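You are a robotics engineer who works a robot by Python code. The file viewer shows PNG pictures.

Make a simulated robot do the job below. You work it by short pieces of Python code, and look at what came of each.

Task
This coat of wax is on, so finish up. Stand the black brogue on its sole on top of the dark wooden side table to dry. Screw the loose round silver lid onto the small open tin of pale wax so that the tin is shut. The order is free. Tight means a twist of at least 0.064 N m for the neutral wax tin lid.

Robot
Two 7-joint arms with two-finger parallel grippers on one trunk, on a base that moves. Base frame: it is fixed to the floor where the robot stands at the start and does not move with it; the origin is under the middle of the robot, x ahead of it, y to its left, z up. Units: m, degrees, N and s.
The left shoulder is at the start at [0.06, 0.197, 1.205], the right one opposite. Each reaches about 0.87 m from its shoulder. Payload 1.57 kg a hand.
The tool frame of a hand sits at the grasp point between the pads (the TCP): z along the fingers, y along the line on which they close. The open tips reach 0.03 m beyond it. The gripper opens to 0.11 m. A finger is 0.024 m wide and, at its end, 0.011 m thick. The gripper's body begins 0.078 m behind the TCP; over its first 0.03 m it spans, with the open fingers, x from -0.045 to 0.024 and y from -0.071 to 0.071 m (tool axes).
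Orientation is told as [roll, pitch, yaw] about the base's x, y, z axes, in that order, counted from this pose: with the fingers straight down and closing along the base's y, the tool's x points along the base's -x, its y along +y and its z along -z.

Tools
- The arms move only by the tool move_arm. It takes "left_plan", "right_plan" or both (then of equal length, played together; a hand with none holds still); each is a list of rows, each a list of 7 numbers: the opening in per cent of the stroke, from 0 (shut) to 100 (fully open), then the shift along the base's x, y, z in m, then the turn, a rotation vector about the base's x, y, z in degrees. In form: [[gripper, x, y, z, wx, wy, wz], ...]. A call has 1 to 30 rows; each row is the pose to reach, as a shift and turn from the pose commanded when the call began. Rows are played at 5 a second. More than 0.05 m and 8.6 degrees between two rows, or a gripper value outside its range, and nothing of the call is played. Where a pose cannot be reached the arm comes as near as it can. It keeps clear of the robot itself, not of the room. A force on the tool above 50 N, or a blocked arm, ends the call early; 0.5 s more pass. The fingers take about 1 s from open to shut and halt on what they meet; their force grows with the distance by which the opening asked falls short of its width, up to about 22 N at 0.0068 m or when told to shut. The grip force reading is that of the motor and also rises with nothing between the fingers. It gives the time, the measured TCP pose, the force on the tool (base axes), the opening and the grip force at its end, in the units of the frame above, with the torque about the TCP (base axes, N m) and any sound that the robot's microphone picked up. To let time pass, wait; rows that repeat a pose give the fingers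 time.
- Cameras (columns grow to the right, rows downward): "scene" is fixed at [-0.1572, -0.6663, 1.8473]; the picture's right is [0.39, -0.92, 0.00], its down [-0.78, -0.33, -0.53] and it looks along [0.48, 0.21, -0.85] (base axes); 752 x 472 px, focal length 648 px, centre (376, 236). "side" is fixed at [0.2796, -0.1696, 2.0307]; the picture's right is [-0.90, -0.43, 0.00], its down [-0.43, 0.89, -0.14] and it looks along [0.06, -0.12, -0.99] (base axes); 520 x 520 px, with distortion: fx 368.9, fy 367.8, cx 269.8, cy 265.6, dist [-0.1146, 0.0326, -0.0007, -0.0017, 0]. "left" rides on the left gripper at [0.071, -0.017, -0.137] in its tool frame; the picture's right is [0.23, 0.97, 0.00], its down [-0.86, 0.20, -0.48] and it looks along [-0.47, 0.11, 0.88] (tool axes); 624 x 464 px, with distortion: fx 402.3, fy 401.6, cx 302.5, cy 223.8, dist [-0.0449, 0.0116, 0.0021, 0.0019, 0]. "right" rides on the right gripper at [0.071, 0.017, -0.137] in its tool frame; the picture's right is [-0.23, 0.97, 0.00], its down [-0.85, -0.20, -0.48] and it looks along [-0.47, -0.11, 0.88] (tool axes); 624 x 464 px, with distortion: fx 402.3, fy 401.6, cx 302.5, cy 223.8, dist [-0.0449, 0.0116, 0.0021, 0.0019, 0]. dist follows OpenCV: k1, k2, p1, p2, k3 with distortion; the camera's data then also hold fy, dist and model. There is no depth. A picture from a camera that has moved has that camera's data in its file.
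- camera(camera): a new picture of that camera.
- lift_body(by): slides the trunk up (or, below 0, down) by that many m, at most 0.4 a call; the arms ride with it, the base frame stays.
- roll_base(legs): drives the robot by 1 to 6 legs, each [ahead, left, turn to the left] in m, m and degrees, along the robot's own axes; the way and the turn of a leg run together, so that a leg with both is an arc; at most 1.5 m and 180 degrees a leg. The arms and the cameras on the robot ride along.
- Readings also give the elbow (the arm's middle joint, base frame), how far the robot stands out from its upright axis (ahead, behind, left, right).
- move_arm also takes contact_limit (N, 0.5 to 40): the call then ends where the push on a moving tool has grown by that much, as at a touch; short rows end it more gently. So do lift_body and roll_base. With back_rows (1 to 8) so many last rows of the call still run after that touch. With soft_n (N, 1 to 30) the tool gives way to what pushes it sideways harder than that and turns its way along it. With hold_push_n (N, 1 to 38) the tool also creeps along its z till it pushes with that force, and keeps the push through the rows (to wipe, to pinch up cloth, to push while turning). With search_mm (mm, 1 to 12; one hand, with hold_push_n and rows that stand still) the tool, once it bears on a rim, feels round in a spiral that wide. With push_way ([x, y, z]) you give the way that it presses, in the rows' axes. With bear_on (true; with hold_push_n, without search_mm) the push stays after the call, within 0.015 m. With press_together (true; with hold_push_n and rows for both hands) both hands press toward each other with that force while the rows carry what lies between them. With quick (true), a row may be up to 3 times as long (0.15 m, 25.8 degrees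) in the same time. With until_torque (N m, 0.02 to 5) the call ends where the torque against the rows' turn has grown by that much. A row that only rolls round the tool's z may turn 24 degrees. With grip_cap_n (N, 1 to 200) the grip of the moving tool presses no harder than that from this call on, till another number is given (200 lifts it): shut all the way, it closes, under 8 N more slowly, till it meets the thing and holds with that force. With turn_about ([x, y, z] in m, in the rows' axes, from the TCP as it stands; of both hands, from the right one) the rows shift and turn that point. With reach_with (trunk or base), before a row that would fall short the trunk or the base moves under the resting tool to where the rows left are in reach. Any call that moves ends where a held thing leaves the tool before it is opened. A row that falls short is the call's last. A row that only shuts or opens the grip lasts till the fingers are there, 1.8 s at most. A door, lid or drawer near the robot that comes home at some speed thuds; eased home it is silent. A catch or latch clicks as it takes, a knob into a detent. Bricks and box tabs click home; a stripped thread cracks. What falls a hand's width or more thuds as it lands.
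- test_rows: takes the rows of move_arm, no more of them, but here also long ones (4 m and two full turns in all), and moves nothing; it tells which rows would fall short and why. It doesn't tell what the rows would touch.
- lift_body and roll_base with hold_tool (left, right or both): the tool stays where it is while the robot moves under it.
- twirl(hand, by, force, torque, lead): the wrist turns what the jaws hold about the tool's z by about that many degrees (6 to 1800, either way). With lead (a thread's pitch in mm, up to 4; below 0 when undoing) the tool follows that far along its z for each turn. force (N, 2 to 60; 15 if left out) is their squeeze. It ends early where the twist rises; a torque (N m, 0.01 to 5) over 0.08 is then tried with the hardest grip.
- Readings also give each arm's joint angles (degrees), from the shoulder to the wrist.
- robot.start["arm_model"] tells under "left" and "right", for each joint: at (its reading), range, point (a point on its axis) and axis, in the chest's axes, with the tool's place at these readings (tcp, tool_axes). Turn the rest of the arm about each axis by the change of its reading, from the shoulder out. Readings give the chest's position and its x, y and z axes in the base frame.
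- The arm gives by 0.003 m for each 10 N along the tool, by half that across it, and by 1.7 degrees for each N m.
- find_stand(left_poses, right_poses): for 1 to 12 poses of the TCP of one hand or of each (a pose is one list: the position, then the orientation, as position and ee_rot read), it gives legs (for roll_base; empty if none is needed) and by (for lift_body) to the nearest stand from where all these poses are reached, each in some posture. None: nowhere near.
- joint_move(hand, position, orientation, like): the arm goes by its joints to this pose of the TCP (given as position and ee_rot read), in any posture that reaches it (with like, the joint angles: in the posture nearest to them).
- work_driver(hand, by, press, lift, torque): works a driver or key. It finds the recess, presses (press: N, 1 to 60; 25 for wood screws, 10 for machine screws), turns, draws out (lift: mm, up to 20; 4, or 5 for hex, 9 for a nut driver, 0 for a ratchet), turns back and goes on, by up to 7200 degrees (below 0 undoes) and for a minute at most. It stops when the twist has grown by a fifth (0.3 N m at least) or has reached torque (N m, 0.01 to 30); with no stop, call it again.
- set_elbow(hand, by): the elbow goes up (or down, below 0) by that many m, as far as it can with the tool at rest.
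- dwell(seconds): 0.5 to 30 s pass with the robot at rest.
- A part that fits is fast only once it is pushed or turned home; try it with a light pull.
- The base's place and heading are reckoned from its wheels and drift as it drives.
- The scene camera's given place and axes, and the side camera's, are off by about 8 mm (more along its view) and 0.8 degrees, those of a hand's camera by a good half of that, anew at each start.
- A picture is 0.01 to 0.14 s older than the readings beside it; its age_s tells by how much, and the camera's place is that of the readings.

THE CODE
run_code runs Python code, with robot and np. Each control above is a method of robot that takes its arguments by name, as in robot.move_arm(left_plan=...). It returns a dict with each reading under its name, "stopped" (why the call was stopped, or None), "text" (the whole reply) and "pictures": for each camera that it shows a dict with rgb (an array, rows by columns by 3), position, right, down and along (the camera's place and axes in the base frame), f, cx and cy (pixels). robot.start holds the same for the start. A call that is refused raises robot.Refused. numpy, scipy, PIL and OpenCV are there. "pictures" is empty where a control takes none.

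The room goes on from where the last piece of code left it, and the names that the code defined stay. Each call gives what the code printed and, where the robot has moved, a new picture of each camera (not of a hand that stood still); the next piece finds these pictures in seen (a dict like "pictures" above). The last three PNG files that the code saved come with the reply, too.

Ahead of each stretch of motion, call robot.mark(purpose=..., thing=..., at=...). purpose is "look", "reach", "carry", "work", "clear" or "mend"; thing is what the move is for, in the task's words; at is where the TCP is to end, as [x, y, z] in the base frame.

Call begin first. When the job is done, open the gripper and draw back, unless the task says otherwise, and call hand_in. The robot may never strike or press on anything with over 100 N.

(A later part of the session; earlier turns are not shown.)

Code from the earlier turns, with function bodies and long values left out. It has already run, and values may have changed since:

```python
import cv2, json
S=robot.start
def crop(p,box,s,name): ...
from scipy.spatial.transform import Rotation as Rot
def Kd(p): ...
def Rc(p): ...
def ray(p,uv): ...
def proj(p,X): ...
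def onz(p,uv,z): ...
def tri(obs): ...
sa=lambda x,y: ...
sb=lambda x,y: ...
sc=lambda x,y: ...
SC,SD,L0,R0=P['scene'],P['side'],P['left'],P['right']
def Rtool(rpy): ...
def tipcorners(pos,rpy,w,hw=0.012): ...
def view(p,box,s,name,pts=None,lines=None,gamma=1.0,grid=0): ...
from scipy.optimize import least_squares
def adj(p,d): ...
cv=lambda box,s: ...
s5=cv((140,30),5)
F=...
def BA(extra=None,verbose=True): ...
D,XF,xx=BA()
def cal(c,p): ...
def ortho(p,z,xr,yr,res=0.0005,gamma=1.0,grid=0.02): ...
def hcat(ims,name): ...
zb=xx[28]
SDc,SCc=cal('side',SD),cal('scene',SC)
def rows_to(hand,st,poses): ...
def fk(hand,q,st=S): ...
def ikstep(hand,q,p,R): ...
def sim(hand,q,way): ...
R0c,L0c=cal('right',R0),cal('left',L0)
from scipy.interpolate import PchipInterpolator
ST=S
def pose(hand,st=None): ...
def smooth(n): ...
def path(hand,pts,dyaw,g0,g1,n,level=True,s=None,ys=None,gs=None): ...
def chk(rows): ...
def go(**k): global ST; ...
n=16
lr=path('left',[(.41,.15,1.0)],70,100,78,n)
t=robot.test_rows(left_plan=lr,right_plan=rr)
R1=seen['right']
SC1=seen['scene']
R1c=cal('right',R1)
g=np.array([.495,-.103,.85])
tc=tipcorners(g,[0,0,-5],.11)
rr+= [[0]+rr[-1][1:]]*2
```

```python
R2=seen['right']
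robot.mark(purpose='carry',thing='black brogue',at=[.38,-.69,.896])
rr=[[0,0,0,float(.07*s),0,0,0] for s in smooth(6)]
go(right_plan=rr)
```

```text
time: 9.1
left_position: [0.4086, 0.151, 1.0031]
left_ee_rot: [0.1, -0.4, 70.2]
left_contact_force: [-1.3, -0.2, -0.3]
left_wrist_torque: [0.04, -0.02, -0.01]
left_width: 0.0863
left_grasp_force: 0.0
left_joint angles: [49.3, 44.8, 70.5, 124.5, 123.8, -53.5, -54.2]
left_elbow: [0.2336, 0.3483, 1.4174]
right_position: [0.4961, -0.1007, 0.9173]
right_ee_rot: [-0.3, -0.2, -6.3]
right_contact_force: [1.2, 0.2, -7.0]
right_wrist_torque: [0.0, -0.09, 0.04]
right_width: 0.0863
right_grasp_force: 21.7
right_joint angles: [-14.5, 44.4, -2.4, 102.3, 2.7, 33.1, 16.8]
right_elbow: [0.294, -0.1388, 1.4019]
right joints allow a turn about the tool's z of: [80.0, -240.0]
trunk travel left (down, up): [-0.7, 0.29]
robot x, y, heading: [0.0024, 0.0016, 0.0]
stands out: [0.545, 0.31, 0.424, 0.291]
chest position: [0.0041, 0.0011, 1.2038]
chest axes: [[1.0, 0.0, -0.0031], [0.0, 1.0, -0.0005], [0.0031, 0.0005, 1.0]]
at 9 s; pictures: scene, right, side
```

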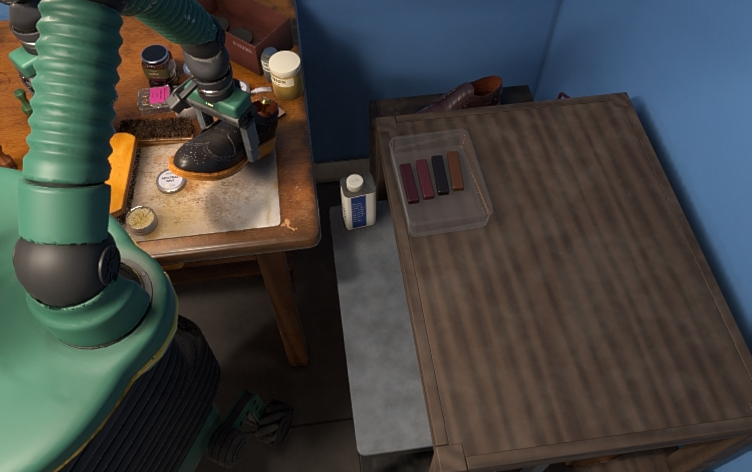

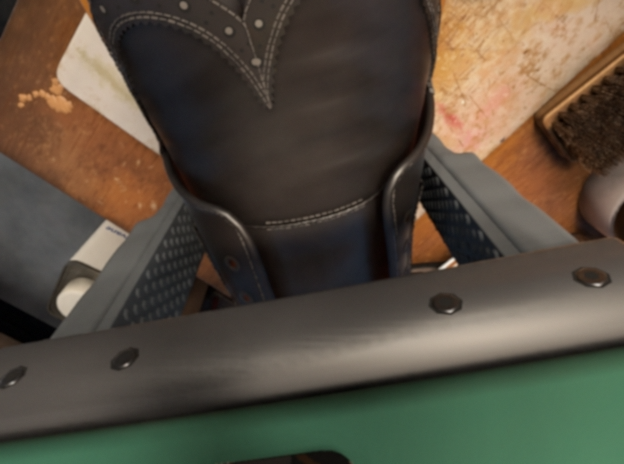

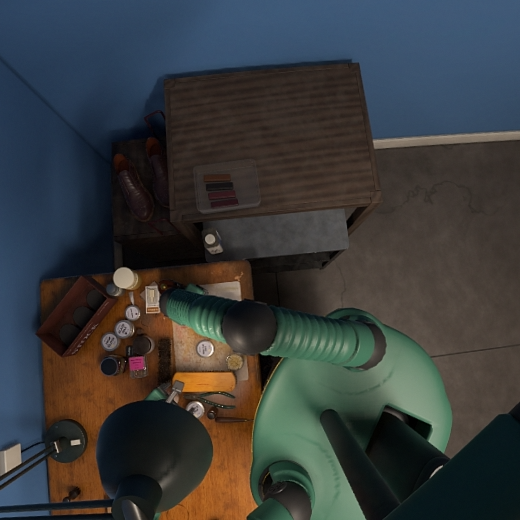

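```python
R3=seen['right'];SC3=seen['scene']
hcat([view(cal('scene',SC1),(150,70,320,240),4,None,gamma=.7),view(cal('scene',SC3),(150,70,320,240),4,None,gamma=.7)],'a.png')
hcat([view(R2,(100,0,500,330),2,None,gamma=.7),view(R3,(100,0,500,330),2,None,gamma=.7)],'b.png')
view(seen['side'],(120,250,270,390),6,'c.png',gamma=.7)
```

```text
at 9 s; pictures: a.png, b.png, c.png
```

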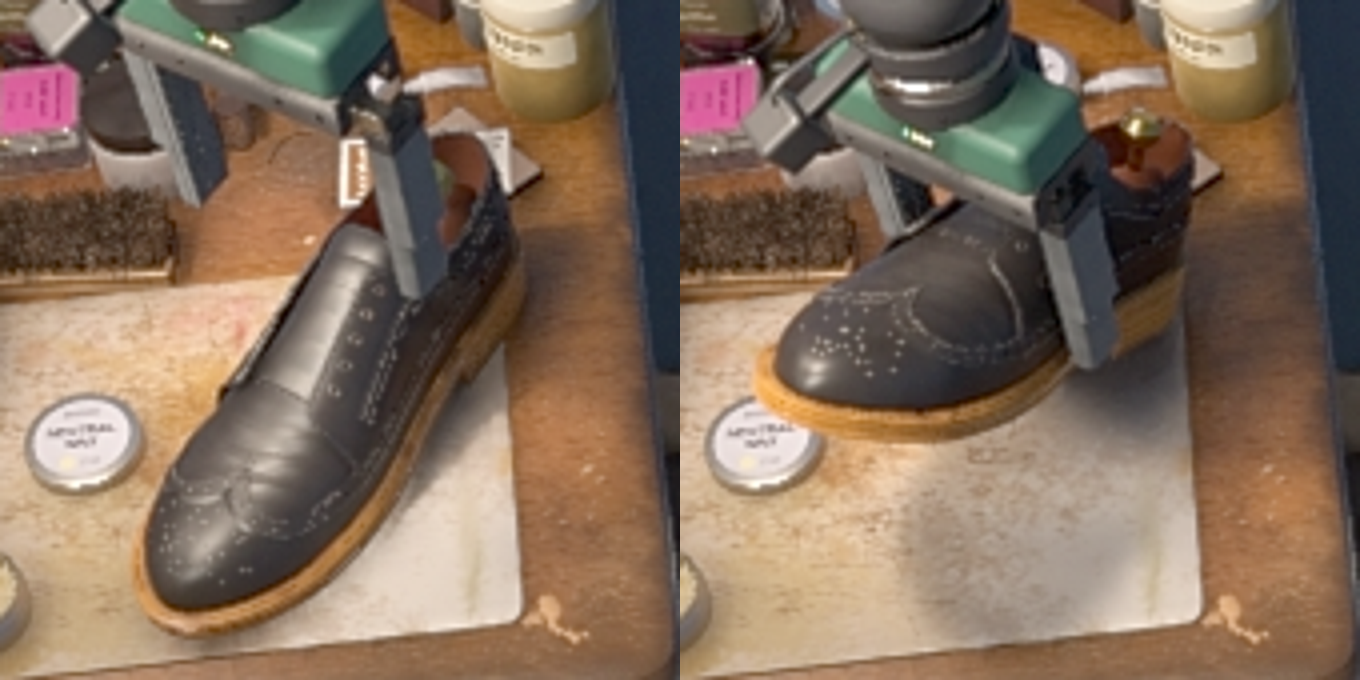

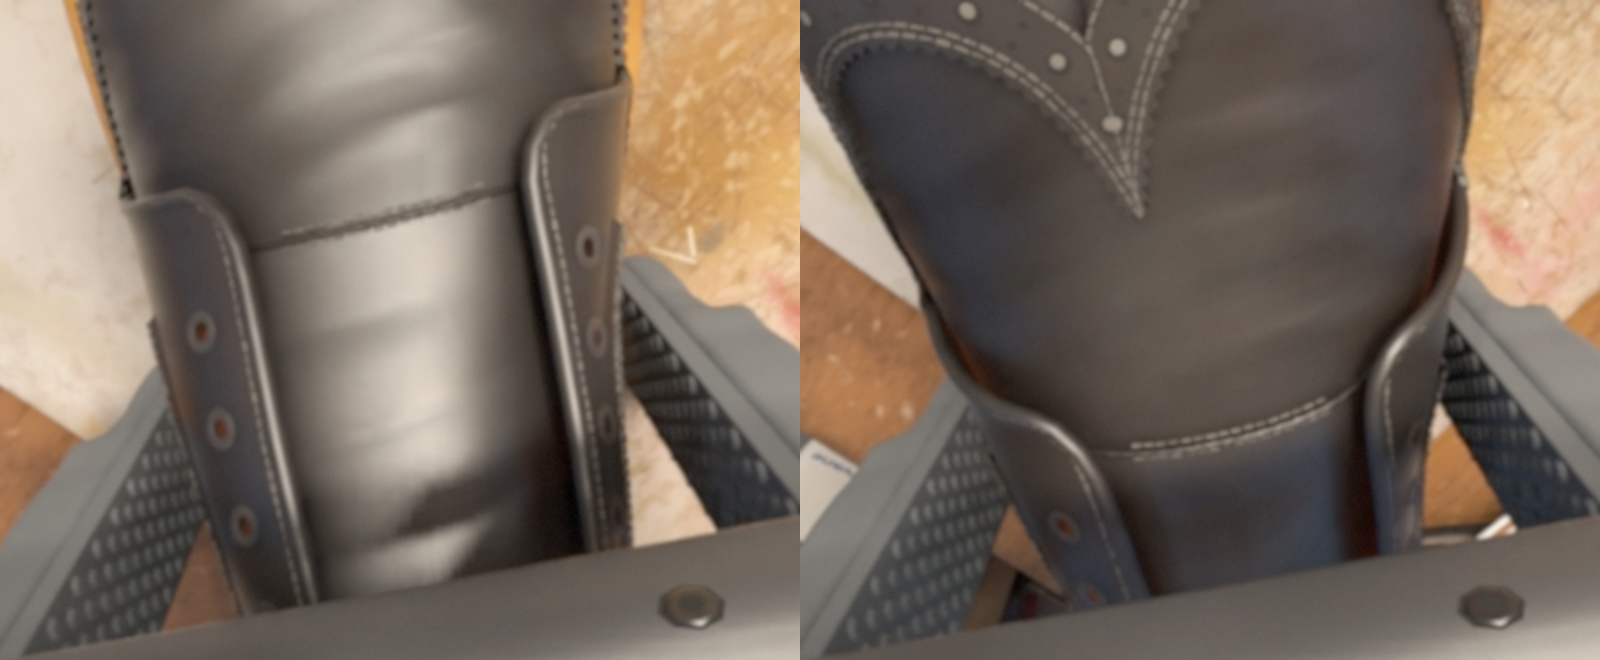

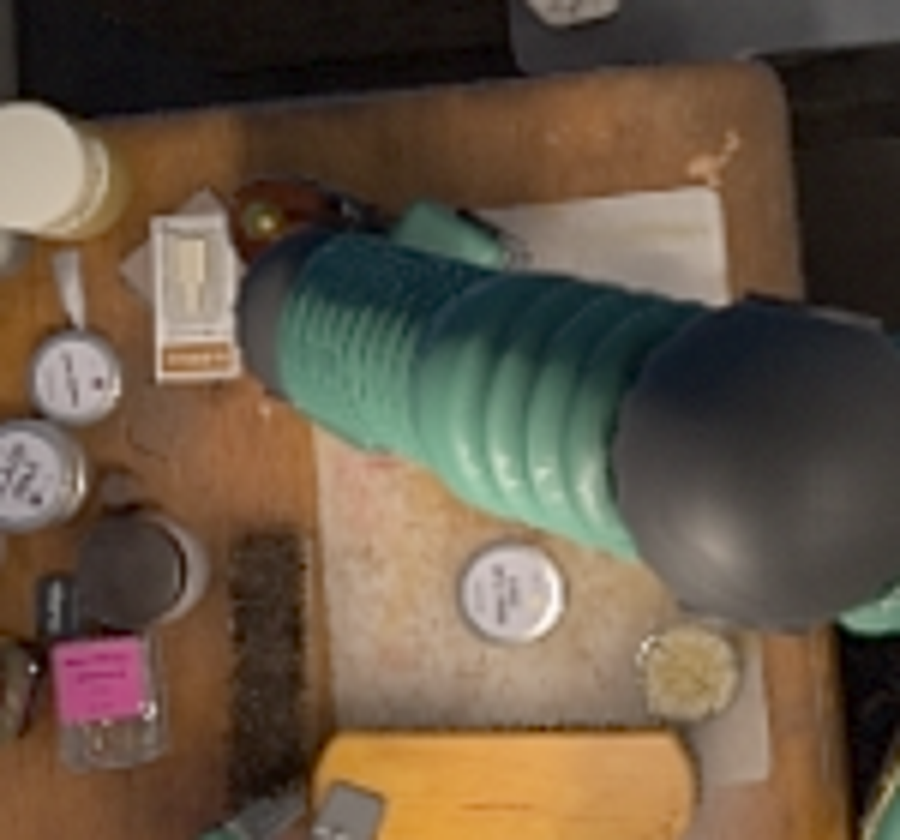

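```python
SC3c=cal('scene',SC3);SD3c=cal('side',seen['side']);R2c=cal('right',R2);R3c=cal('right',R3)
k3,e=tri([(SC3c,cv((150,70),4)(461,120)),(SD3c,cv((120,250),6)(261,217))]);print('knob now',k3,e)
r1=cv((40,0),3); r2=cv((100,0),2)
print('knob0',tri([(R1c,r1(877,843)),(L0c,sc(218,350)),(SCc,sa(869,331))]))
print('tongue0',tri([(R1c,r1(855,640)),(L0c,sc(262,243)),(SCc,s5(497,483))]))
e1,e=tri([(R1c,r1(657,254)),(R2c,r2(201,330)),(SCc,s5(467,687))]);print('eyelet1',e1,e)
print('eyelet3',tri([(R1c,r1(686,395)),(R2c,r2(245,526)),(SCc,s5(494,624))]))
print('eyelet5',tri([(R1c,r1(719,535)),(SCc,s5(522,562))]))
e1l,e=tri([(R1c,r1(939,200)),(R2c,r2(588,247)),(L0c,sc(397,70))]);print('eyelet1 L',e1l,e)
# fit tilt and pivot
p2=np.array([.4963,-.0992,.8484]);p3=np.array(ST['right_position']);yv=Rot.from_euler('z',-6.3,degrees=True).apply([0,1,0]);xv=np.cross(yv,[0,0,1])
def mv(X,a):
    piv=p2+xv*a[1]+np.array([0,0,a[2]]); return Rot.from_rotvec(yv*a[0]).apply(X-piv)+piv+(p3-p2)
def rs(a): return np.r_[proj(SC3c,mv(XF['knob'],a))[0]-cv((150,70),4)(461,120),proj(SD3c,mv(XF['knob'],a))[0]-cv((120,250),6)(261,217),(proj(R3c,mv(e1,a))[0]-r2(1063-800,525))/3,(proj(R3c,mv(e1l,a))[0]-r2(1415-800,440))/5]
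s=least_squares(rs,[.5,-.012,-.025],x_scale=[1,.01,.01]);print(np.degrees(s.x[0]),s.x[1:],s.fun)
heel=np.array([.612,-.114,zb]);print('heel now',mv(heel,s.x))
```

```text
knob now [ 0.6101 -0.1135  0.9112] [0.0003, 0.0003]
knob0 (array([ 0.5781, -0.1126,  0.9067]), [0.0008, 0.0011, 0.0003])
tongue0 (array([ 0.5294, -0.1019,  0.9121]), [0.0017, 0.0022, 0.0011])
eyelet1 [ 0.4576 -0.1184  0.876 ] [0.0014, 0.0009, 0.0021]
eyelet3 (array([ 0.4815, -0.1203,  0.8887]), [0.0013, 0.0006, 0.001])
eyelet5 (array([ 0.5054, -0.1218,  0.8998]), [0.0007, 0.0007])
eyelet1 L [ 0.4654 -0.0655  0.8717] [0.0017, 0.002, 0.0032]
30.464812427923608 [-0.0121 -0.0259] [ 1.0808 -0.1218  0.9358 -1.2661 -1.143   0.2181 -1.972   0.0587]
heel now [ 0.5836 -0.1124  0.8082]
at 9 s; pictures: none, as the robot has not moved
```

```python
a0,a1,r=np.radians(39.1),np.radians(8.6),.1375
rr=[]
for s_ in smooth(8):
    a=a0+(a1-a0)*s_; h=-(r*np.cos(a)-r*np.cos(a0)); v=-(np.sin(a0)-np.sin(a))/(np.sin(a0)-np.sin(a1))*.0695
    rr.append([0,*map(float,xv*h+np.array([0,0,v])),0,0,0])
print(np.array(rr))
robot.mark(purpose='mend',thing='black brogue',at=[.467,-.097,.848])
go(right_plan=rr)
if not ST['stopped']:
    rr=[[100,0,0,0,0,0,0]]+[[100,*map(float,xv*.05*s_),0,0,0] for s_ in smooth(5)]
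    robot.mark(purpose='mend',thing='black brogue',at=[.517,-.103,.838])
    go(right_plan=rr)
```

```text
[[ 0.     -0.0018  0.0002 -0.0024  0.      0.      0.    ]
 [ 0.     -0.0066  0.0007 -0.0093  0.      0.      0.    ]
 [ 0.     -0.0128  0.0014 -0.0198  0.      0.      0.    ]
 [ 0.     -0.0189  0.0021 -0.0327  0.      0.      0.    ]
 [ 0.     -0.0238  0.0026 -0.0461  0.      0.      0.    ]
 [ 0.     -0.027   0.003  -0.0581  0.      0.      0.    ]
 [ 0.     -0.0286  0.0032 -0.0664  0.      0.      0.    ]
 [ 0.     -0.0291  0.0032 -0.0695  0.      0.      0.    ]]
time: 11.0
left_position: [0.4085, 0.1509, 1.0031]
left_ee_rot: [0.1, -0.4, 70.1]
left_contact_force: [0.6, -0.3, 0.7]
left_wrist_torque: [-0.04, 0.0, -0.02]
left_width: 0.0863
left_grasp_force: 0.2
left_joint angles: [49.3, 44.8, 70.5, 124.5, 123.8, -53.5, -54.2]
left_elbow: [0.2336, 0.3483, 1.4174]
right_position: [0.4676, -0.0972, 0.849]
right_ee_rot: [-0.1, 0.2, -6.3]
right_contact_force: [0.6, -0.4, -4.4]
right_wrist_torque: [0.07, -0.1, -0.02]
right_width: 0.0862
right_grasp_force: 22.1
right_joint angles: [-15.2, 52.3, -1.7, 105.6, 3.4, 22.2, 17.3]
right_elbow: [0.3178, -0.1274, 1.368]
right joints allow a turn about the tool's z of: [80.0, -240.0]
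trunk travel left (down, up): [-0.7, 0.29]
robot x, y, heading: [0.0025, 0.0016, 0.0]
stands out: [0.516, 0.31, 0.424, 0.29]
chest position: [0.0039, 0.001, 1.2039]
chest axes: [[1.0, 0.0, -0.0029], [0.0, 1.0, -0.0004], [0.0029, 0.0004, 1.0]]
time: 13.0
left_position: [0.4084, 0.1511, 1.0031]
left_ee_rot: [0.0, -0.4, 70.1]
left_contact_force: [-0.1, -0.7, -0.3]
left_wrist_torque: [-0.02, 0.0, -0.03]
left_width: 0.0863
left_grasp_force: 0.1
left_joint angles: [49.2, 44.9, 70.4, 124.5, 123.7, -53.5, -54.2]
left_elbow: [0.2336, 0.3483, 1.4174]
right_position: [0.5177, -0.1029, 0.8468]
right_ee_rot: [0.0, 0.1, -6.5]
right_contact_force: [0.3, -1.2, 0.9]
right_wrist_torque: [-0.02, 0.0, 0.02]
right_width: 0.1102
right_grasp_force: 0.1
right_joint angles: [-12.9, 57.2, -1.7, 93.1, 2.9, 29.7, 15.8]
right_elbow: [0.3323, -0.1365, 1.3419]
right joints allow a turn about the tool's z of: [100.0, -230.0]
trunk travel left (down, up): [-0.7, 0.29]
robot x, y, heading: [0.0024, 0.0016, 0.0]
stands out: [0.566, 0.31, 0.424, 0.29]
chest position: [0.0036, 0.0012, 1.2038]
chest axes: [[1.0, 0.0, -0.0027], [0.0, 1.0, -0.0007], [0.0027, 0.0007, 1.0]]
at 13 s; pictures: scene, right, side
```

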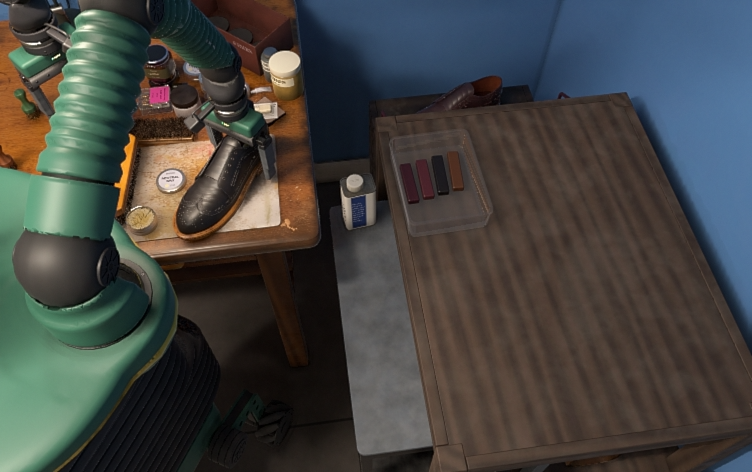

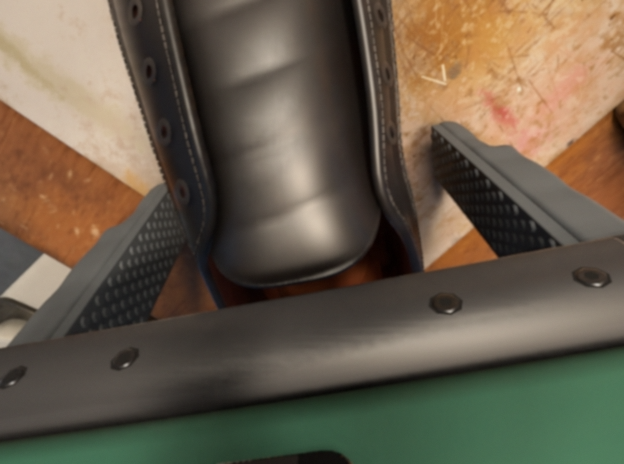

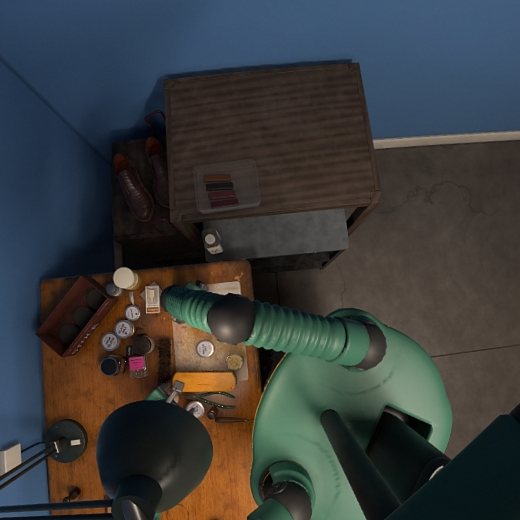

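```python
R4=seen['right'];R4c=cal('right',R4)
print('V',tri([(R1c,r1(1065,258)),(R2c,r2(694,262)),(R4c,(444.5,82.5)),(L0c,sc(444,149))]))
print('eyelet5',onz(R4c,(181.5,190),.8998),'eyelet3',onz(R4c,(149.5,69.5),.8887),'tongue',onz(R4c,(300,281),.912))
view(R4c,(300,0,560,200),4,'a.png')
```

```text
V (array([ 0.4955, -0.0364,  0.8142]), [0.0015, 0.0016, 0.0014, 0.0042])
eyelet5 [ 0.4762 -0.1177  0.8998] eyelet3 [ 0.4511 -0.116   0.8887] tongue [ 0.5001 -0.0981  0.912 ]
at 13 s; pictures: a.png
```

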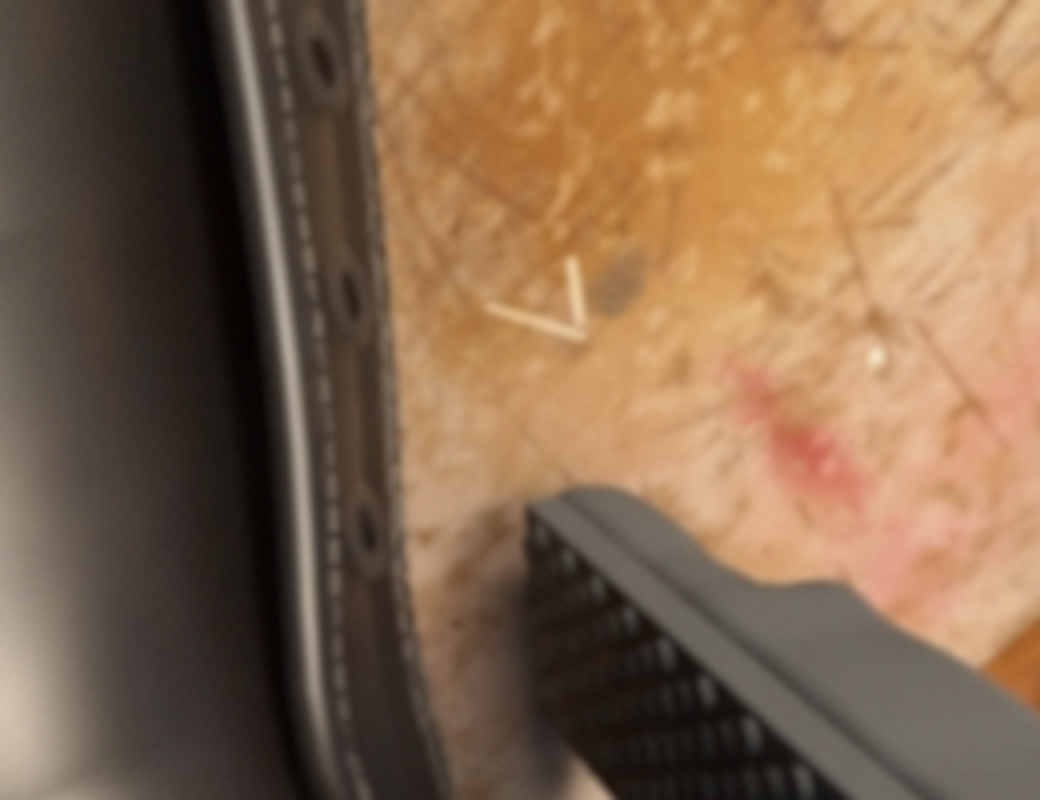

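```python
def patch(p,c,z,h,res=.0003):
    return np.asarray(ortho(p,z,(c[0]-h,c[0]+h),(c[1]-h,c[1]+h),res=res,grid=0).convert('L'),np.float32)
def hp(a,s0=2,s1=12): return cv2.GaussianBlur(a,(0,0),s0)-cv2.GaussianBlur(a,(0,0),s1)
def match(ref,oth,c,z,h=.009,m=.009,res=.0003,s0=2):
    a=hp(patch(ref,c,z,h,res),s0);b=hp(patch(oth,c,z,h+m,res),s0)
    r=cv2.matchTemplate(b,a,cv2.TM_CCOEFF_NORMED);_,mx,_,(j,i)=cv2.minMaxLoc(r)
    di=dj=0
    if 0<i<r.shape[0]-1 and 0<j<r.shape[1]-1:
        di=.5*(r[i-1,j]-r[i+1,j])/(r[i-1,j]-2*r[i,j]+r[i+1,j]);dj=.5*(r[i,j-1]-r[i,j+1])/(r[i,j-1]-2*r[i,j]+r[i,j+1])
    X=np.array([c[0]+m-(i+di)*res,c[1]+m-(j+dj)*res,z]);return proj(oth,X)[0],mx,X[:2]-c
def inimg(p,X,mg=12):
    u,v=proj(p,X)[0];H,W=p['rgb'].shape[:2];return mg<u<W-mg and mg<v<H-mg
PICS={'R1':('right',R1),'R2':('right',R2),'R3':('right',R3),'R4':('right',R4),'L0':('left',L0)}
def addmat(name,c,ref,others,z,thr=.7,tag='mat',**k):
    cam,p=PICS[ref];pc=cal(cam,p);X=np.array([*c,z]);obs=[(cam,p,proj(pc,X)[0])];s=''
    for o in others:
        cm,q=PICS[o];qc=cal(cm,q)
        if not inimg(qc,X): continue
        uv,mx,dv=match(pc,qc,np.array(c),z,**k);s+=' %s %.2f %s'%(o,mx,(dv*1000).round(1))
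        if mx>thr: obs.append((cm,q,uv))
    print(name,s)
    if len(obs)>1:F[name]=(obs,tag)
for i,c in enumerate([(.494,-.035),(.511,-.012),(.49,-.005),(.475,-.02),(.48,.01),(.50,.01),(.47,.0)]):
    addmat('m%d'%i,c,'R1',['R2','R3','R4','L0'],.808,tag='bench')
for n_ in ['red','spot']: F[n_]=(F[n_][0],None)
F['stain']=(F['stain'][0],None)
F['knob'][0].append(('right',R1,r1(877,843)))
F['matc'][0].append(('right',R1,r1(196,181)))
D,XF,xx=BA()
```

```text
m0  R2 0.78 [0.2 0. ] R3 0.37 [7.2 6.4] R4 0.95 [1.1 0.8] L0 0.94 [ 3.8 -2.8]
m1  R2 0.90 [-0.2  0. ] R3 0.80 [0.6 0.5] R4 0.97 [1.  0.7] L0 0.96 [ 3.6 -2.8]
m2  R2 0.94 [ 0.2 -0.2] R3 0.75 [0.4 0.4] R4 0.92 [1.2 0.7] L0 0.93 [ 3.7 -2.8]
m3  R2 0.96 [ 0.3 -0. ] R3 0.36 [1.8 9. ] R4 0.41 [1.2 0.7] L0 0.94 [ 3.7 -2.9]
m4  R2 0.95 [ 0.2 -0.3] R3 0.95 [0.2 0.2] L0 0.94 [ 3.6 -2.9]
m5  R2 0.93 [ 0.1 -0.3] R3 0.94 [0.4 0.1] R4 0.93 [1.1 0.6] L0 0.93 [ 3.6 -2.9]
m6  R2 0.95 [ 0.4 -0.2] R3 0.77 [0.2 0.4] L0 0.96 [ 3.7 -2.9]
scene [ 0.0079 -0.0112  0.0059] [0.4133 0.0284 0.3856]
side [0.0021 0.0023 0.0041] [-0.1507  0.1111  0.6521]
left [-0.0013  0.0036  0.0027] [ 0.1714  0.5512 -0.1339]
right [-0.0021  0.0012  0.0083] [-0.3966  0.7064 -0.4221]
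tip [0.0109 0.0007 0.0292 0.0081] planes [0.8006 0.8465] [0.0024 0.0055]
lid [0.4225 0.0178 0.8143] [0.003  0.0035 0.0063]
tin [0.3162 0.0139 0.8251] [0.0025 0.0035 0.0061]
matc [ 0.4183 -0.229   0.8008] [0.0011 0.0008 0.0024]
stain [ 0.4268 -0.2358  0.7986] [0.0027 0.0022 0.0069]
knob [ 0.5781 -0.1114  0.9062] [0.0015 0.0006 0.003 ]
bw [0.6781 0.0868 0.828 ] [0.0055 0.0043 0.0085]
burg [0.6827 0.0167 0.8122] [0.0038 0.0022 0.0061]
red [ 0.5179 -0.0137  0.8059] [0.0013 0.0011 0.0041]
spot [ 0.5934 -0.0099  0.7963] [0.0021 0.0014 0.0049]
cap [ 0.5729 -0.3167  0.8002] [0.0015 0.0012 0.0029]
c1 [ 0.9755 -0.7706  0.8464] [0.0061 0.0037 0.0055]
c2 [ 0.706  -0.308   0.8465] [0.0039 0.0021 0.0054]
c3 [ 0.1452 -0.686   0.8466] [0.0025 0.0023 0.0055]
st1 [ 0.5981 -0.4061  0.8642] [0.0037 0.0019 0.0057]
st2 [ 0.5942 -0.5346  0.8584] [0.0039 0.0021 0.006 ]
m0 [ 0.4972 -0.0346  0.8007] [0.001  0.0006 0.0025]
m1 [ 0.5143 -0.0108  0.8006] [0.001  0.0007 0.0025]
m2 [ 0.4928 -0.004   0.8007] [0.0009 0.0007 0.0025]
m3 [ 0.4775 -0.0197  0.8005] [0.0009 0.0007 0.0026]
m4 [0.4823 0.011  0.8004] [0.001  0.0008 0.0025]
m5 [0.5028 0.0113 0.8009] [0.001  0.0008 0.0025]
m6 [0.4723 0.0007 0.8004] [0.0009 0.0007 0.0025]
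[('matc', 'right', (np.float64(-0.2), np.float64(-2.5))), ('cap', 'right', (np.float64(0.3), np.float64(-1.3))), ('tip', 'left', (np.float64(-3.3), np.float64(0.6))), ('tip', 'left', (np.float64(-3.3), np.float64(0.9))), ('tip', 'right', (np.float64(-1.7), np.float64(-1.4))), ('tip', 'right', (np.float64(-0.9), np.float64(-2.1))), ('tip', 'right', (np.float64(2.6), np.float64(-0.5))), ('tip', 'right', (np.float64(2.4), np.float64(0.8)))]
at 13 s; pictures: none, as the robot has not moved
```

```python
robot.mark(purpose='mend',thing='black brogue',at=[.517,-.103,.838])
rr=[[100,0,0,-.002*(i+1),0,0,0] for i in range(5)]
go(right_plan=rr,contact_limit=3)
```

```text
time: 14.3
left_position: [0.4083, 0.1512, 1.0031]
left_ee_rot: [0.0, -0.4, 70.2]
left_contact_force: [0.6, -0.4, 0.4]
left_wrist_torque: [0.01, 0.0, -0.03]
left_width: 0.0863
left_grasp_force: 0.0
left_joint angles: [49.2, 44.9, 70.4, 124.5, 123.8, -53.5, -54.2]
left_elbow: [0.2336, 0.3483, 1.4174]
right_position: [0.5161, -0.101, 0.8376]
right_ee_rot: [0.0, 0.0, -6.5]
right_contact_force: [-0.1, -0.7, 0.3]
right_wrist_torque: [0.01, -0.04, 0.01]
right_width: 0.1102
right_grasp_force: 0.1
right_joint angles: [-13.0, 58.5, -1.7, 92.6, 3.0, 28.8, 15.9]
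right_elbow: [0.3359, -0.1345, 1.3379]
right joints allow a turn about the tool's z of: [100.0, -230.0]
trunk travel left (down, up): [-0.7, 0.29]
robot x, y, heading: [0.0024, 0.0016, 0.0]
stands out: [0.566, 0.31, 0.424, 0.291]
chest position: [0.0027, 0.0014, 1.2049]
chest axes: [[1.0, 0.0, -0.0026], [0.0, 1.0, -0.0007], [0.0026, 0.0007, 1.0]]
at 14 s; pictures: scene, right, side
```

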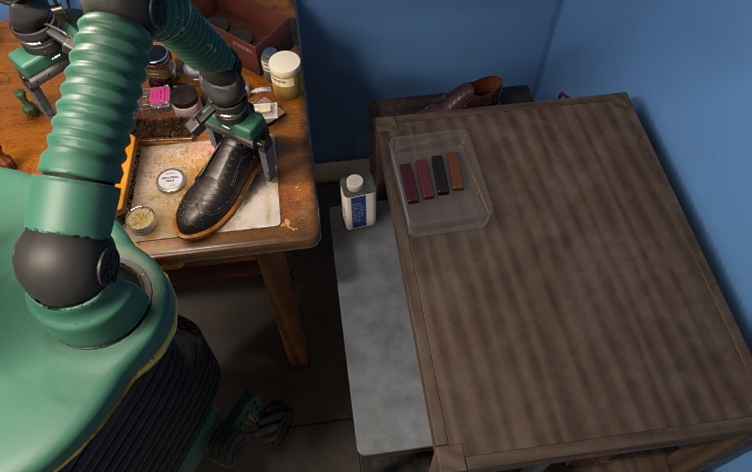

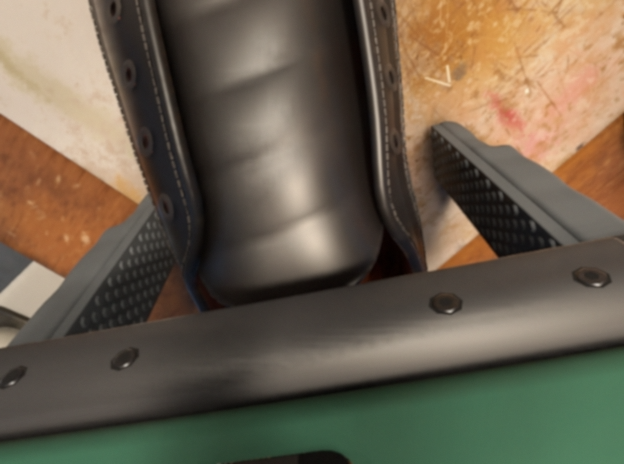

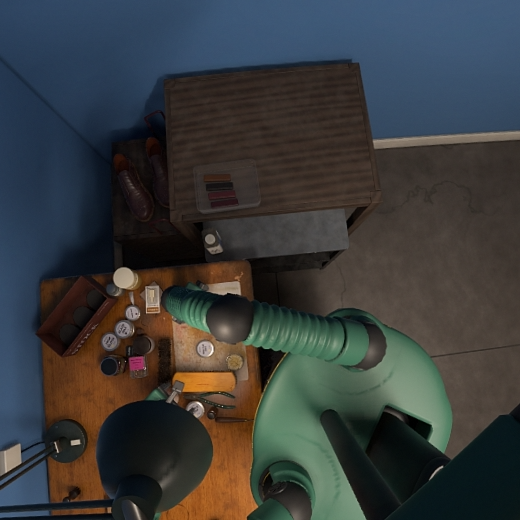

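```python
R5=seen['right']
robot.mark(purpose='mend',thing='black brogue',at=[.516,-.101,.838])
go(right_plan=[[0,0,0,0,0,0,0]]*2)
zg=ST['right_position'][2]
robot.mark(purpose='carry',thing='black brogue',at=[.38,-.69,.885])
go(right_plan=[[0,0,0,float(.055*s),0,0,0] for s in smooth(6)])
```

```text
time: 15.3
left_position: [0.4096, 0.1521, 1.0029]
left_ee_rot: [0.0, -0.4, 70.2]
left_contact_force: [0.1, 0.1, 0.0]
left_mean force: [0.19, -0.1, 0.18]
left_wrist_torque: [0.01, 0.01, -0.01]
left_width: 0.0863
left_grasp_force: 0.0
left_joint angles: [49.2, 44.9, 70.4, 124.5, 123.8, -53.5, -54.2]
left_elbow: [0.2336, 0.3483, 1.4174]
right_position: [0.5159, -0.1008, 0.8371]
right_ee_rot: [0.0, 0.0, -6.5]
right_contact_force: [2.7, 2.2, 0.3]
right_mean force: [0.2, 0.82, 0.53]
right_wrist_torque: [-0.26, 0.09, -0.04]
right_width: 0.0752
right_grasp_force: 21.7
right_joint angles: [-12.9, 58.6, -1.7, 92.6, 3.0, 28.7, 15.8]
right_elbow: [0.3381, -0.1372, 1.3373]
right joints allow a turn about the tool's z of: [100.0, -230.0]
trunk travel left (down, up): [-0.7, 0.29]
robot x, y, heading: [0.0024, 0.0016, 0.0]
stands out: [0.566, 0.31, 0.425, 0.291]
chest position: [0.0043, 0.0017, 1.2047]
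chest axes: [[1.0, 0.0001, -0.0026], [-0.0001, 1.0, -0.0013], [0.0026, 0.0013, 1.0]]
time: 17.3
left_position: [0.4095, 0.1517, 1.0028]
left_ee_rot: [0.0, -0.4, 70.1]
left_contact_force: [0.5, -0.3, 0.7]
left_wrist_torque: [-0.02, 0.0, 0.02]
left_width: 0.0863
left_grasp_force: 0.2
left_joint angles: [49.2, 44.9, 70.4, 124.5, 123.7, -53.5, -54.3]
left_elbow: [0.2336, 0.3483, 1.4174]
right_position: [0.516, -0.1019, 0.8927]
right_ee_rot: [0.0, -0.2, -6.3]
right_contact_force: [-0.6, 1.1, 0.8]
right_wrist_torque: [0.1, -0.02, -0.12]
right_width: 0.0657
right_grasp_force: 21.7
right_joint angles: [-13.3, 50.3, -2.1, 96.1, 2.8, 33.3, 16.1]
right_elbow: [0.3168, -0.1401, 1.3752]
right joints allow a turn about the tool's z of: [90.0, -230.0]
trunk travel left (down, up): [-0.7, 0.29]
robot x, y, heading: [0.0024, 0.0016, 0.0]
stands out: [0.564, 0.31, 0.424, 0.291]
chest position: [0.0019, 0.0011, 1.2037]
chest axes: [[1.0, 0.0, -0.0023], [0.0, 1.0, -0.0007], [0.0023, 0.0007, 1.0]]
at 17 s; pictures: scene, right, side
```

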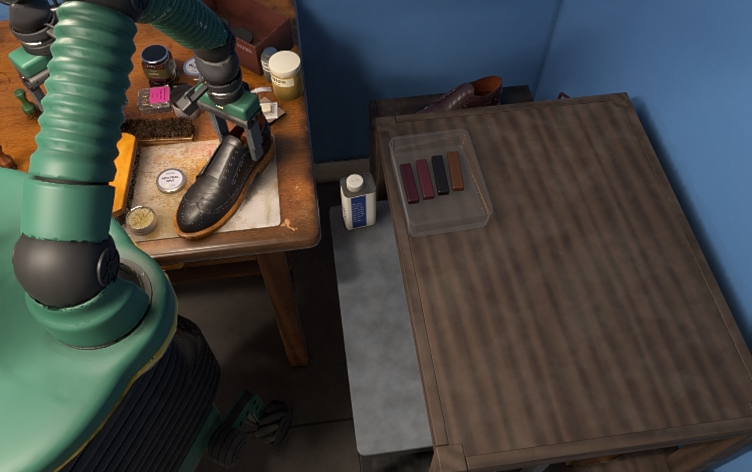

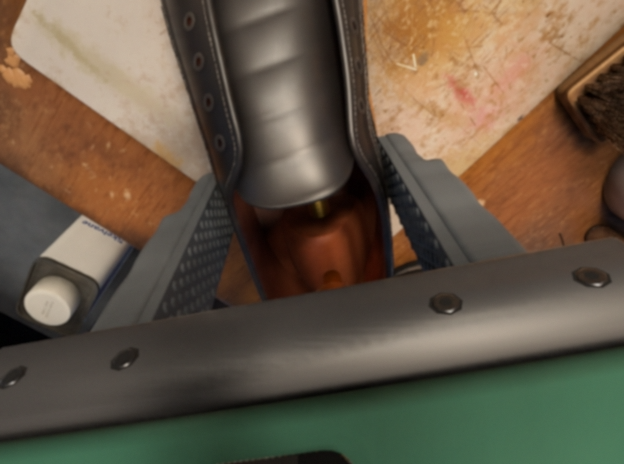

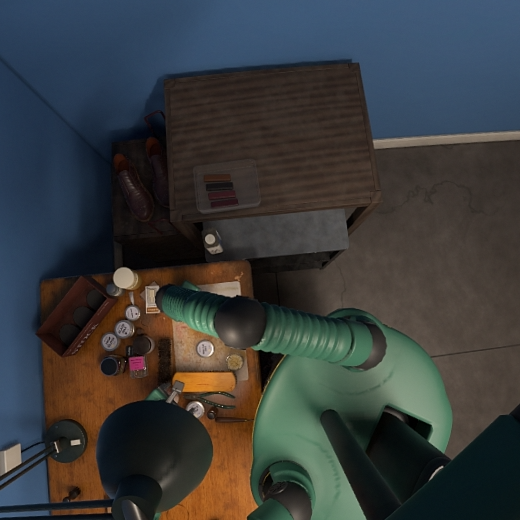

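```python
R6=seen['right'];SC6=seen['scene'];R6c=cal('right',R6);SC6c=cal('scene',SC6);R5c=cal('right',R5);R4c=cal('right',R4)
print('eyelet5',onz(R6c,(219,143),.8998),onz(R4c,(181.5,190),.8998),'eyelet3',onz(R6c,(198,61),.8887),onz(R4c,(149.5,69.5),.8887))
print(tri([(R6c,(219,143)),(R5c,(167,205))]),tri([(R6c,(198,61)),(R5c,(128,73))]))
hcat([view(cal('scene',SC1),(165,90,300,245),5,None,gamma=.6),view(SC6c,(165,90,300,245),5,None,gamma=.6)],'a.png')
view(R6,(130,0,480,310),4,'b.png',gamma=.6)
view(L0,(160,0,360,225),5,'c.png',gamma=.6)
```

```text
eyelet5 [ 0.4803 -0.1194  0.8998] [ 0.4766 -0.1178  0.8998] eyelet3 [ 0.4559 -0.118   0.8887] [ 0.4526 -0.1166  0.8887]
(array([ 0.4827, -0.1244,  0.885 ]), [0.0013, 0.0013]) (array([ 0.4542, -0.1179,  0.8875]), [0.0017, 0.0017])
at 17 s; pictures: a.png, b.png, c.png
```

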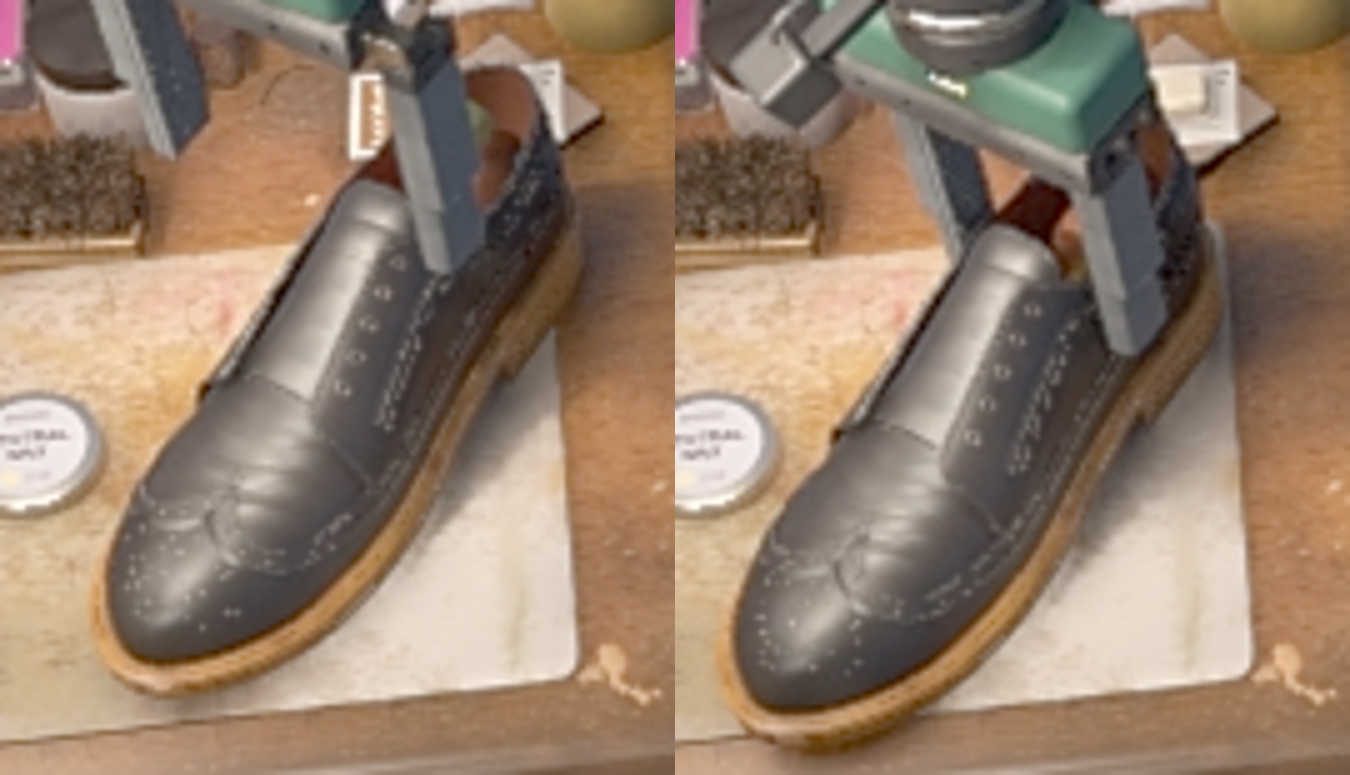

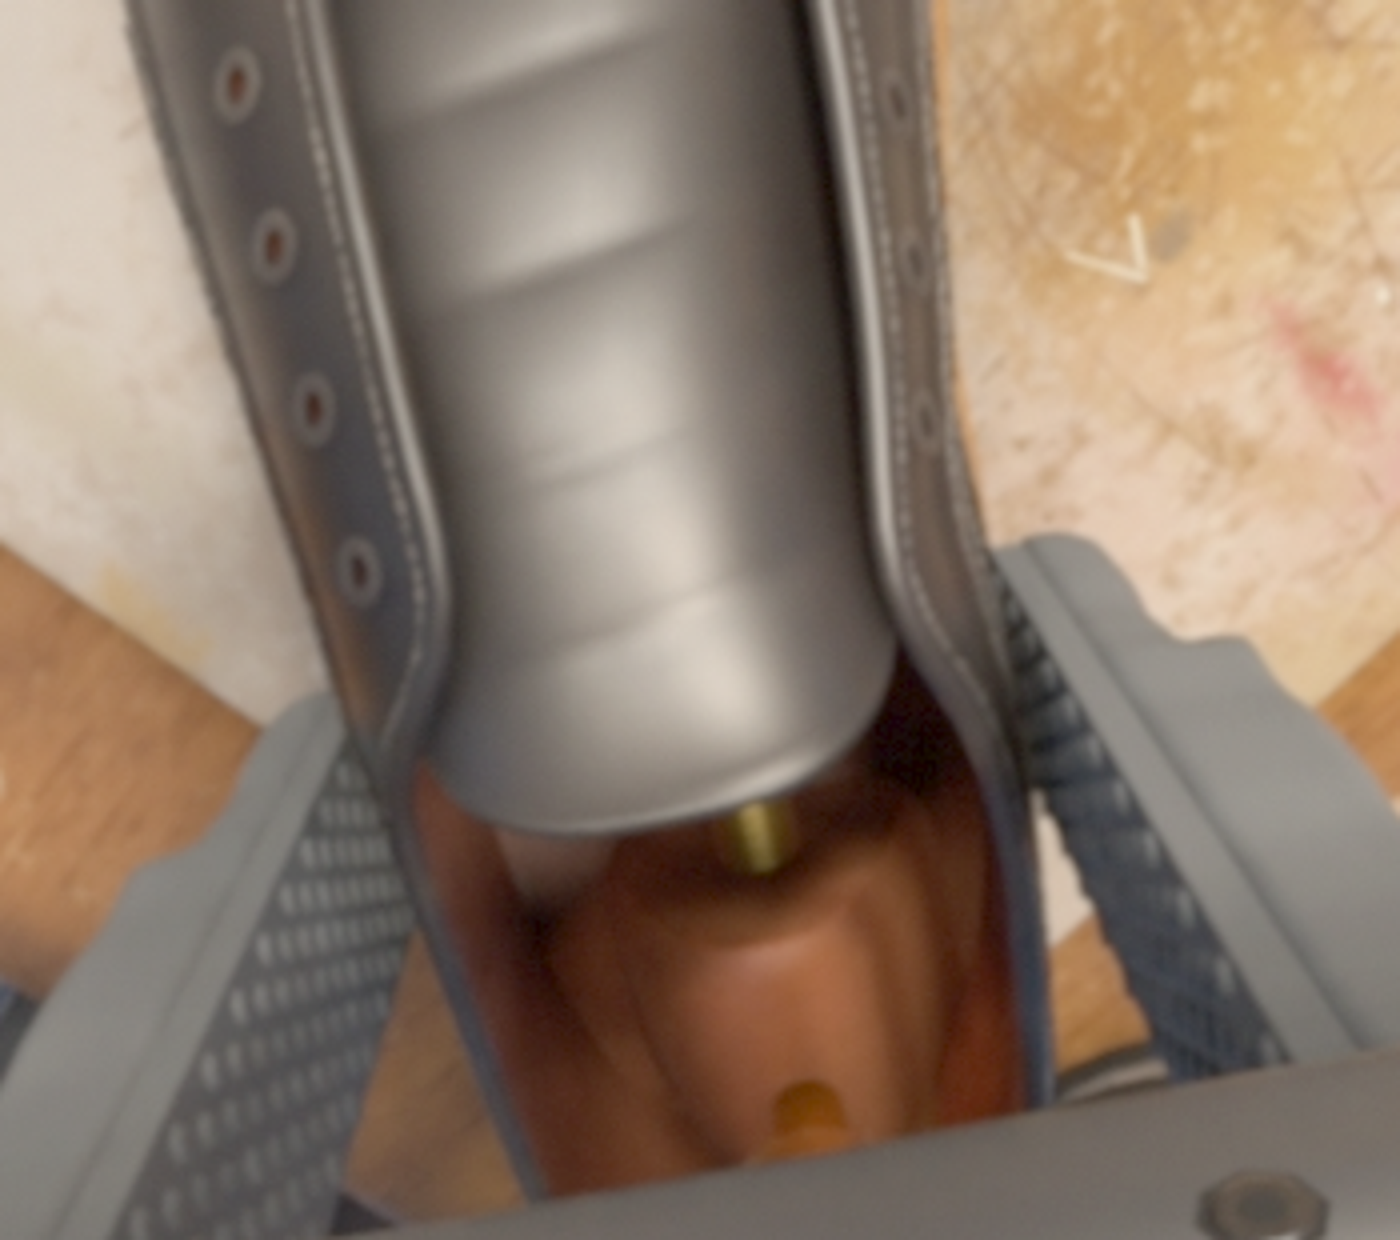

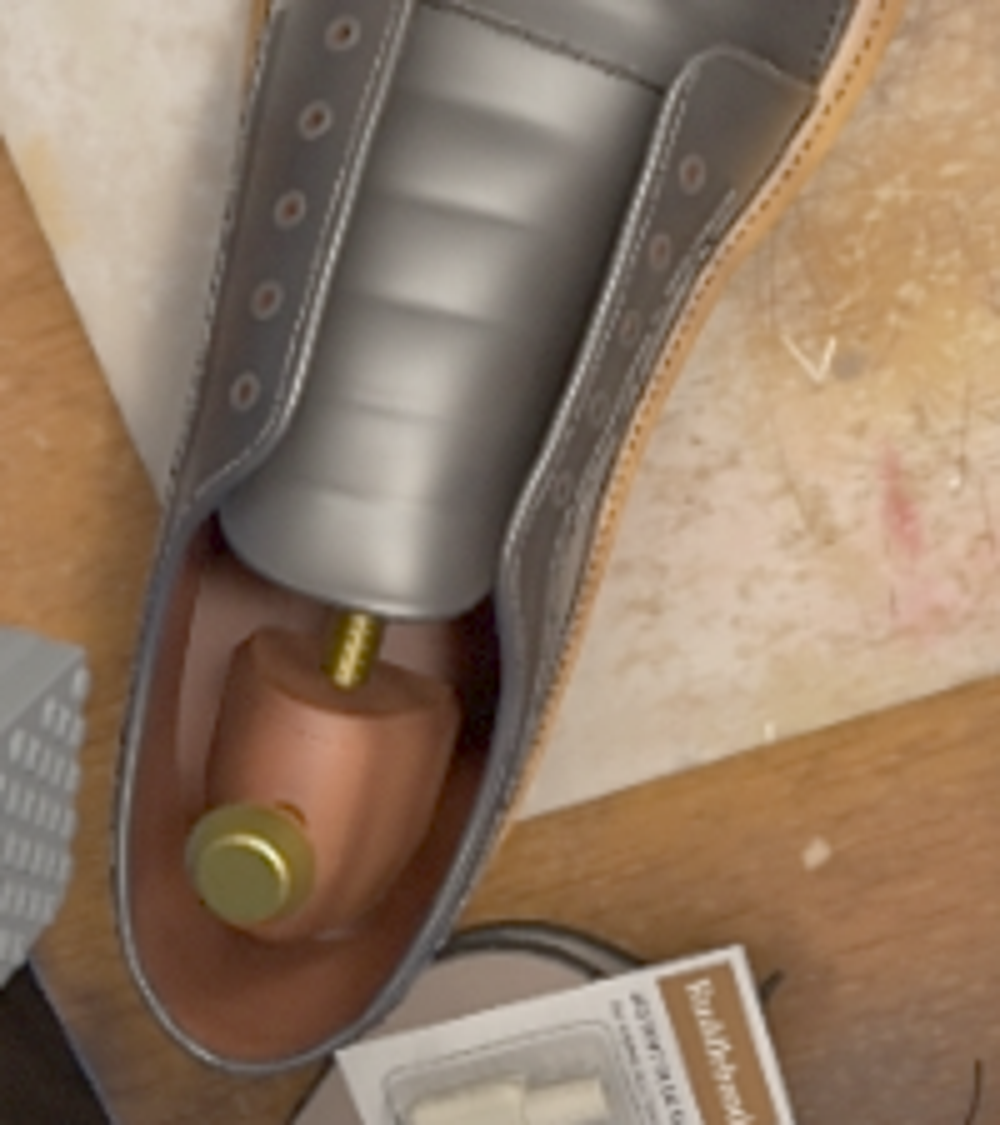

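```python
robot.mark(purpose='mend',thing='black brogue',at=[.516,-.102,.901])
go(right_plan=[[0,0,0,z,0,0,0] for z in (.002,.005,.008,.008,.008,.008)])
```

```text
time: 19.0
left_position: [0.4099, 0.1514, 1.003]
left_ee_rot: [0.1, -0.4, 70.2]
left_contact_force: [-0.1, 0.1, 0.0]
left_mean force: [-0.02, 0.19, 0.1]
left_wrist_torque: [0.0, -0.02, -0.01]
left_width: 0.0863
left_grasp_force: 0.1
left_joint angles: [49.3, 44.9, 70.4, 124.5, 123.7, -53.5, -54.2]
left_elbow: [0.2336, 0.3483, 1.4174]
right_position: [0.5159, -0.1022, 0.9011]
right_ee_rot: [0.1, 0.0, -6.3]
right_contact_force: [-1.2, 0.2, -7.4]
right_mean force: [-0.23, 0.17, -7.22]
right_wrist_torque: [0.07, -0.12, -0.05]
right_width: 0.0656
right_grasp_force: 22.2
right_joint angles: [-13.3, 49.2, -2.1, 96.2, 2.7, 34.5, 16.1]
right_elbow: [0.3127, -0.1353, 1.3801]
right joints allow a turn about the tool's z of: [90.0, -230.0]
trunk travel left (down, up): [-0.7, 0.29]
robot x, y, heading: [0.0024, 0.0016, 0.0]
stands out: [0.566, 0.31, 0.424, 0.29]
chest position: [0.0037, -0.0001, 1.2045]
chest axes: [[1.0, 0.0, -0.0033], [0.0, 1.0, -0.0005], [0.0033, 0.0005, 1.0]]
at 19 s; pictures: scene, right, side
```

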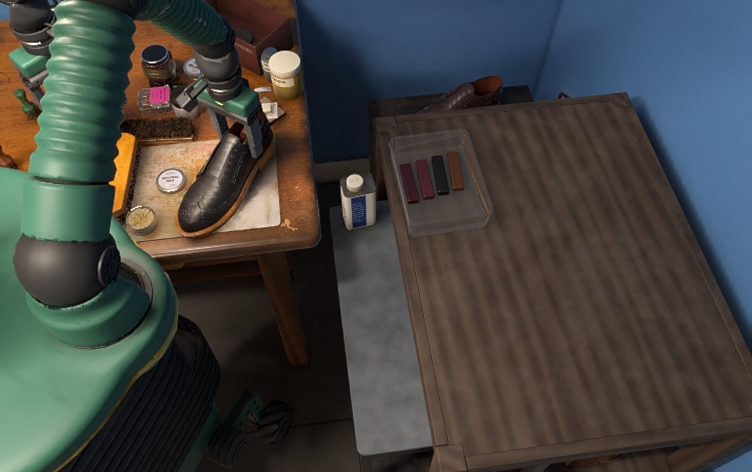

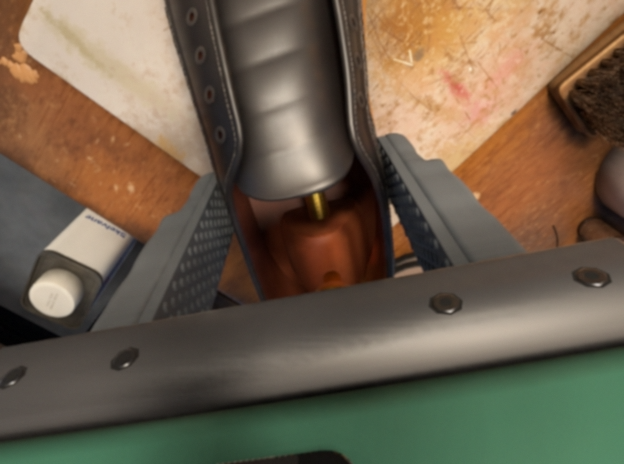

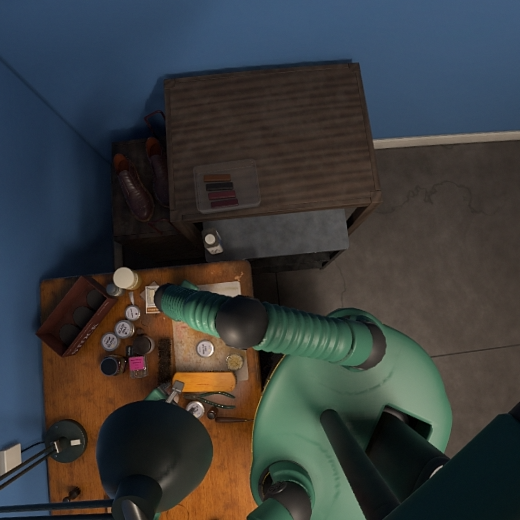

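```python
R7=seen['right'];R7c=cal('right',R7)
L0c,R1c,R2c=cal('left',L0),cal('right',R1),cal('right',R2)
def shifted(p,d): q=dict(p);q['position']=np.array(p['position'])-np.array(d);return q
R4s=shifted(R4c,[-.0292,.004,0]);R6s=shifted(R6c,[-.0255,.0025,0])
zz=.865
ims=[ortho(p,zz,(.44,.56),(-.15,-.05),res=.00033,grid=.01,gamma=.55) for p in (L0c,R1c,R6s,R4s,R2c)]
hcat([i.resize((i.width,i.height)) for i in ims],'a.png')
for p in (L0c,R1c,R6s,R4s,R2c): print(p['position'],np.degrees(np.arctan((p['position'][1]+.137)/(p['position'][2]-zz))))
print(tri([(R1c,r1(719,535)),(cal('scene',SC),s5(522,562)),(L0c,cv((160,0),5)(243,391))]))
print(onz(R7c,(219,134),.9),onz(R6c,(219,143),.9))
```

```text
[ 0.4504 -0.0696  1.1998] 11.380886527367768
[ 0.427  -0.0857  1.1073] 11.956434850155523
[ 0.4763 -0.0845  1.0246] 18.205767888340585
[ 0.4809 -0.0868  0.9782] 23.912622644903845
[ 0.4301 -0.0799  0.9781] 26.785854536994467
(array([ 0.5059, -0.1216,  0.9007]), [0.0006, 0.001, 0.0016])
[ 0.4799 -0.1207  0.9   ] [ 0.4803 -0.1194  0.9   ]
at 19 s; pictures: a.png
```

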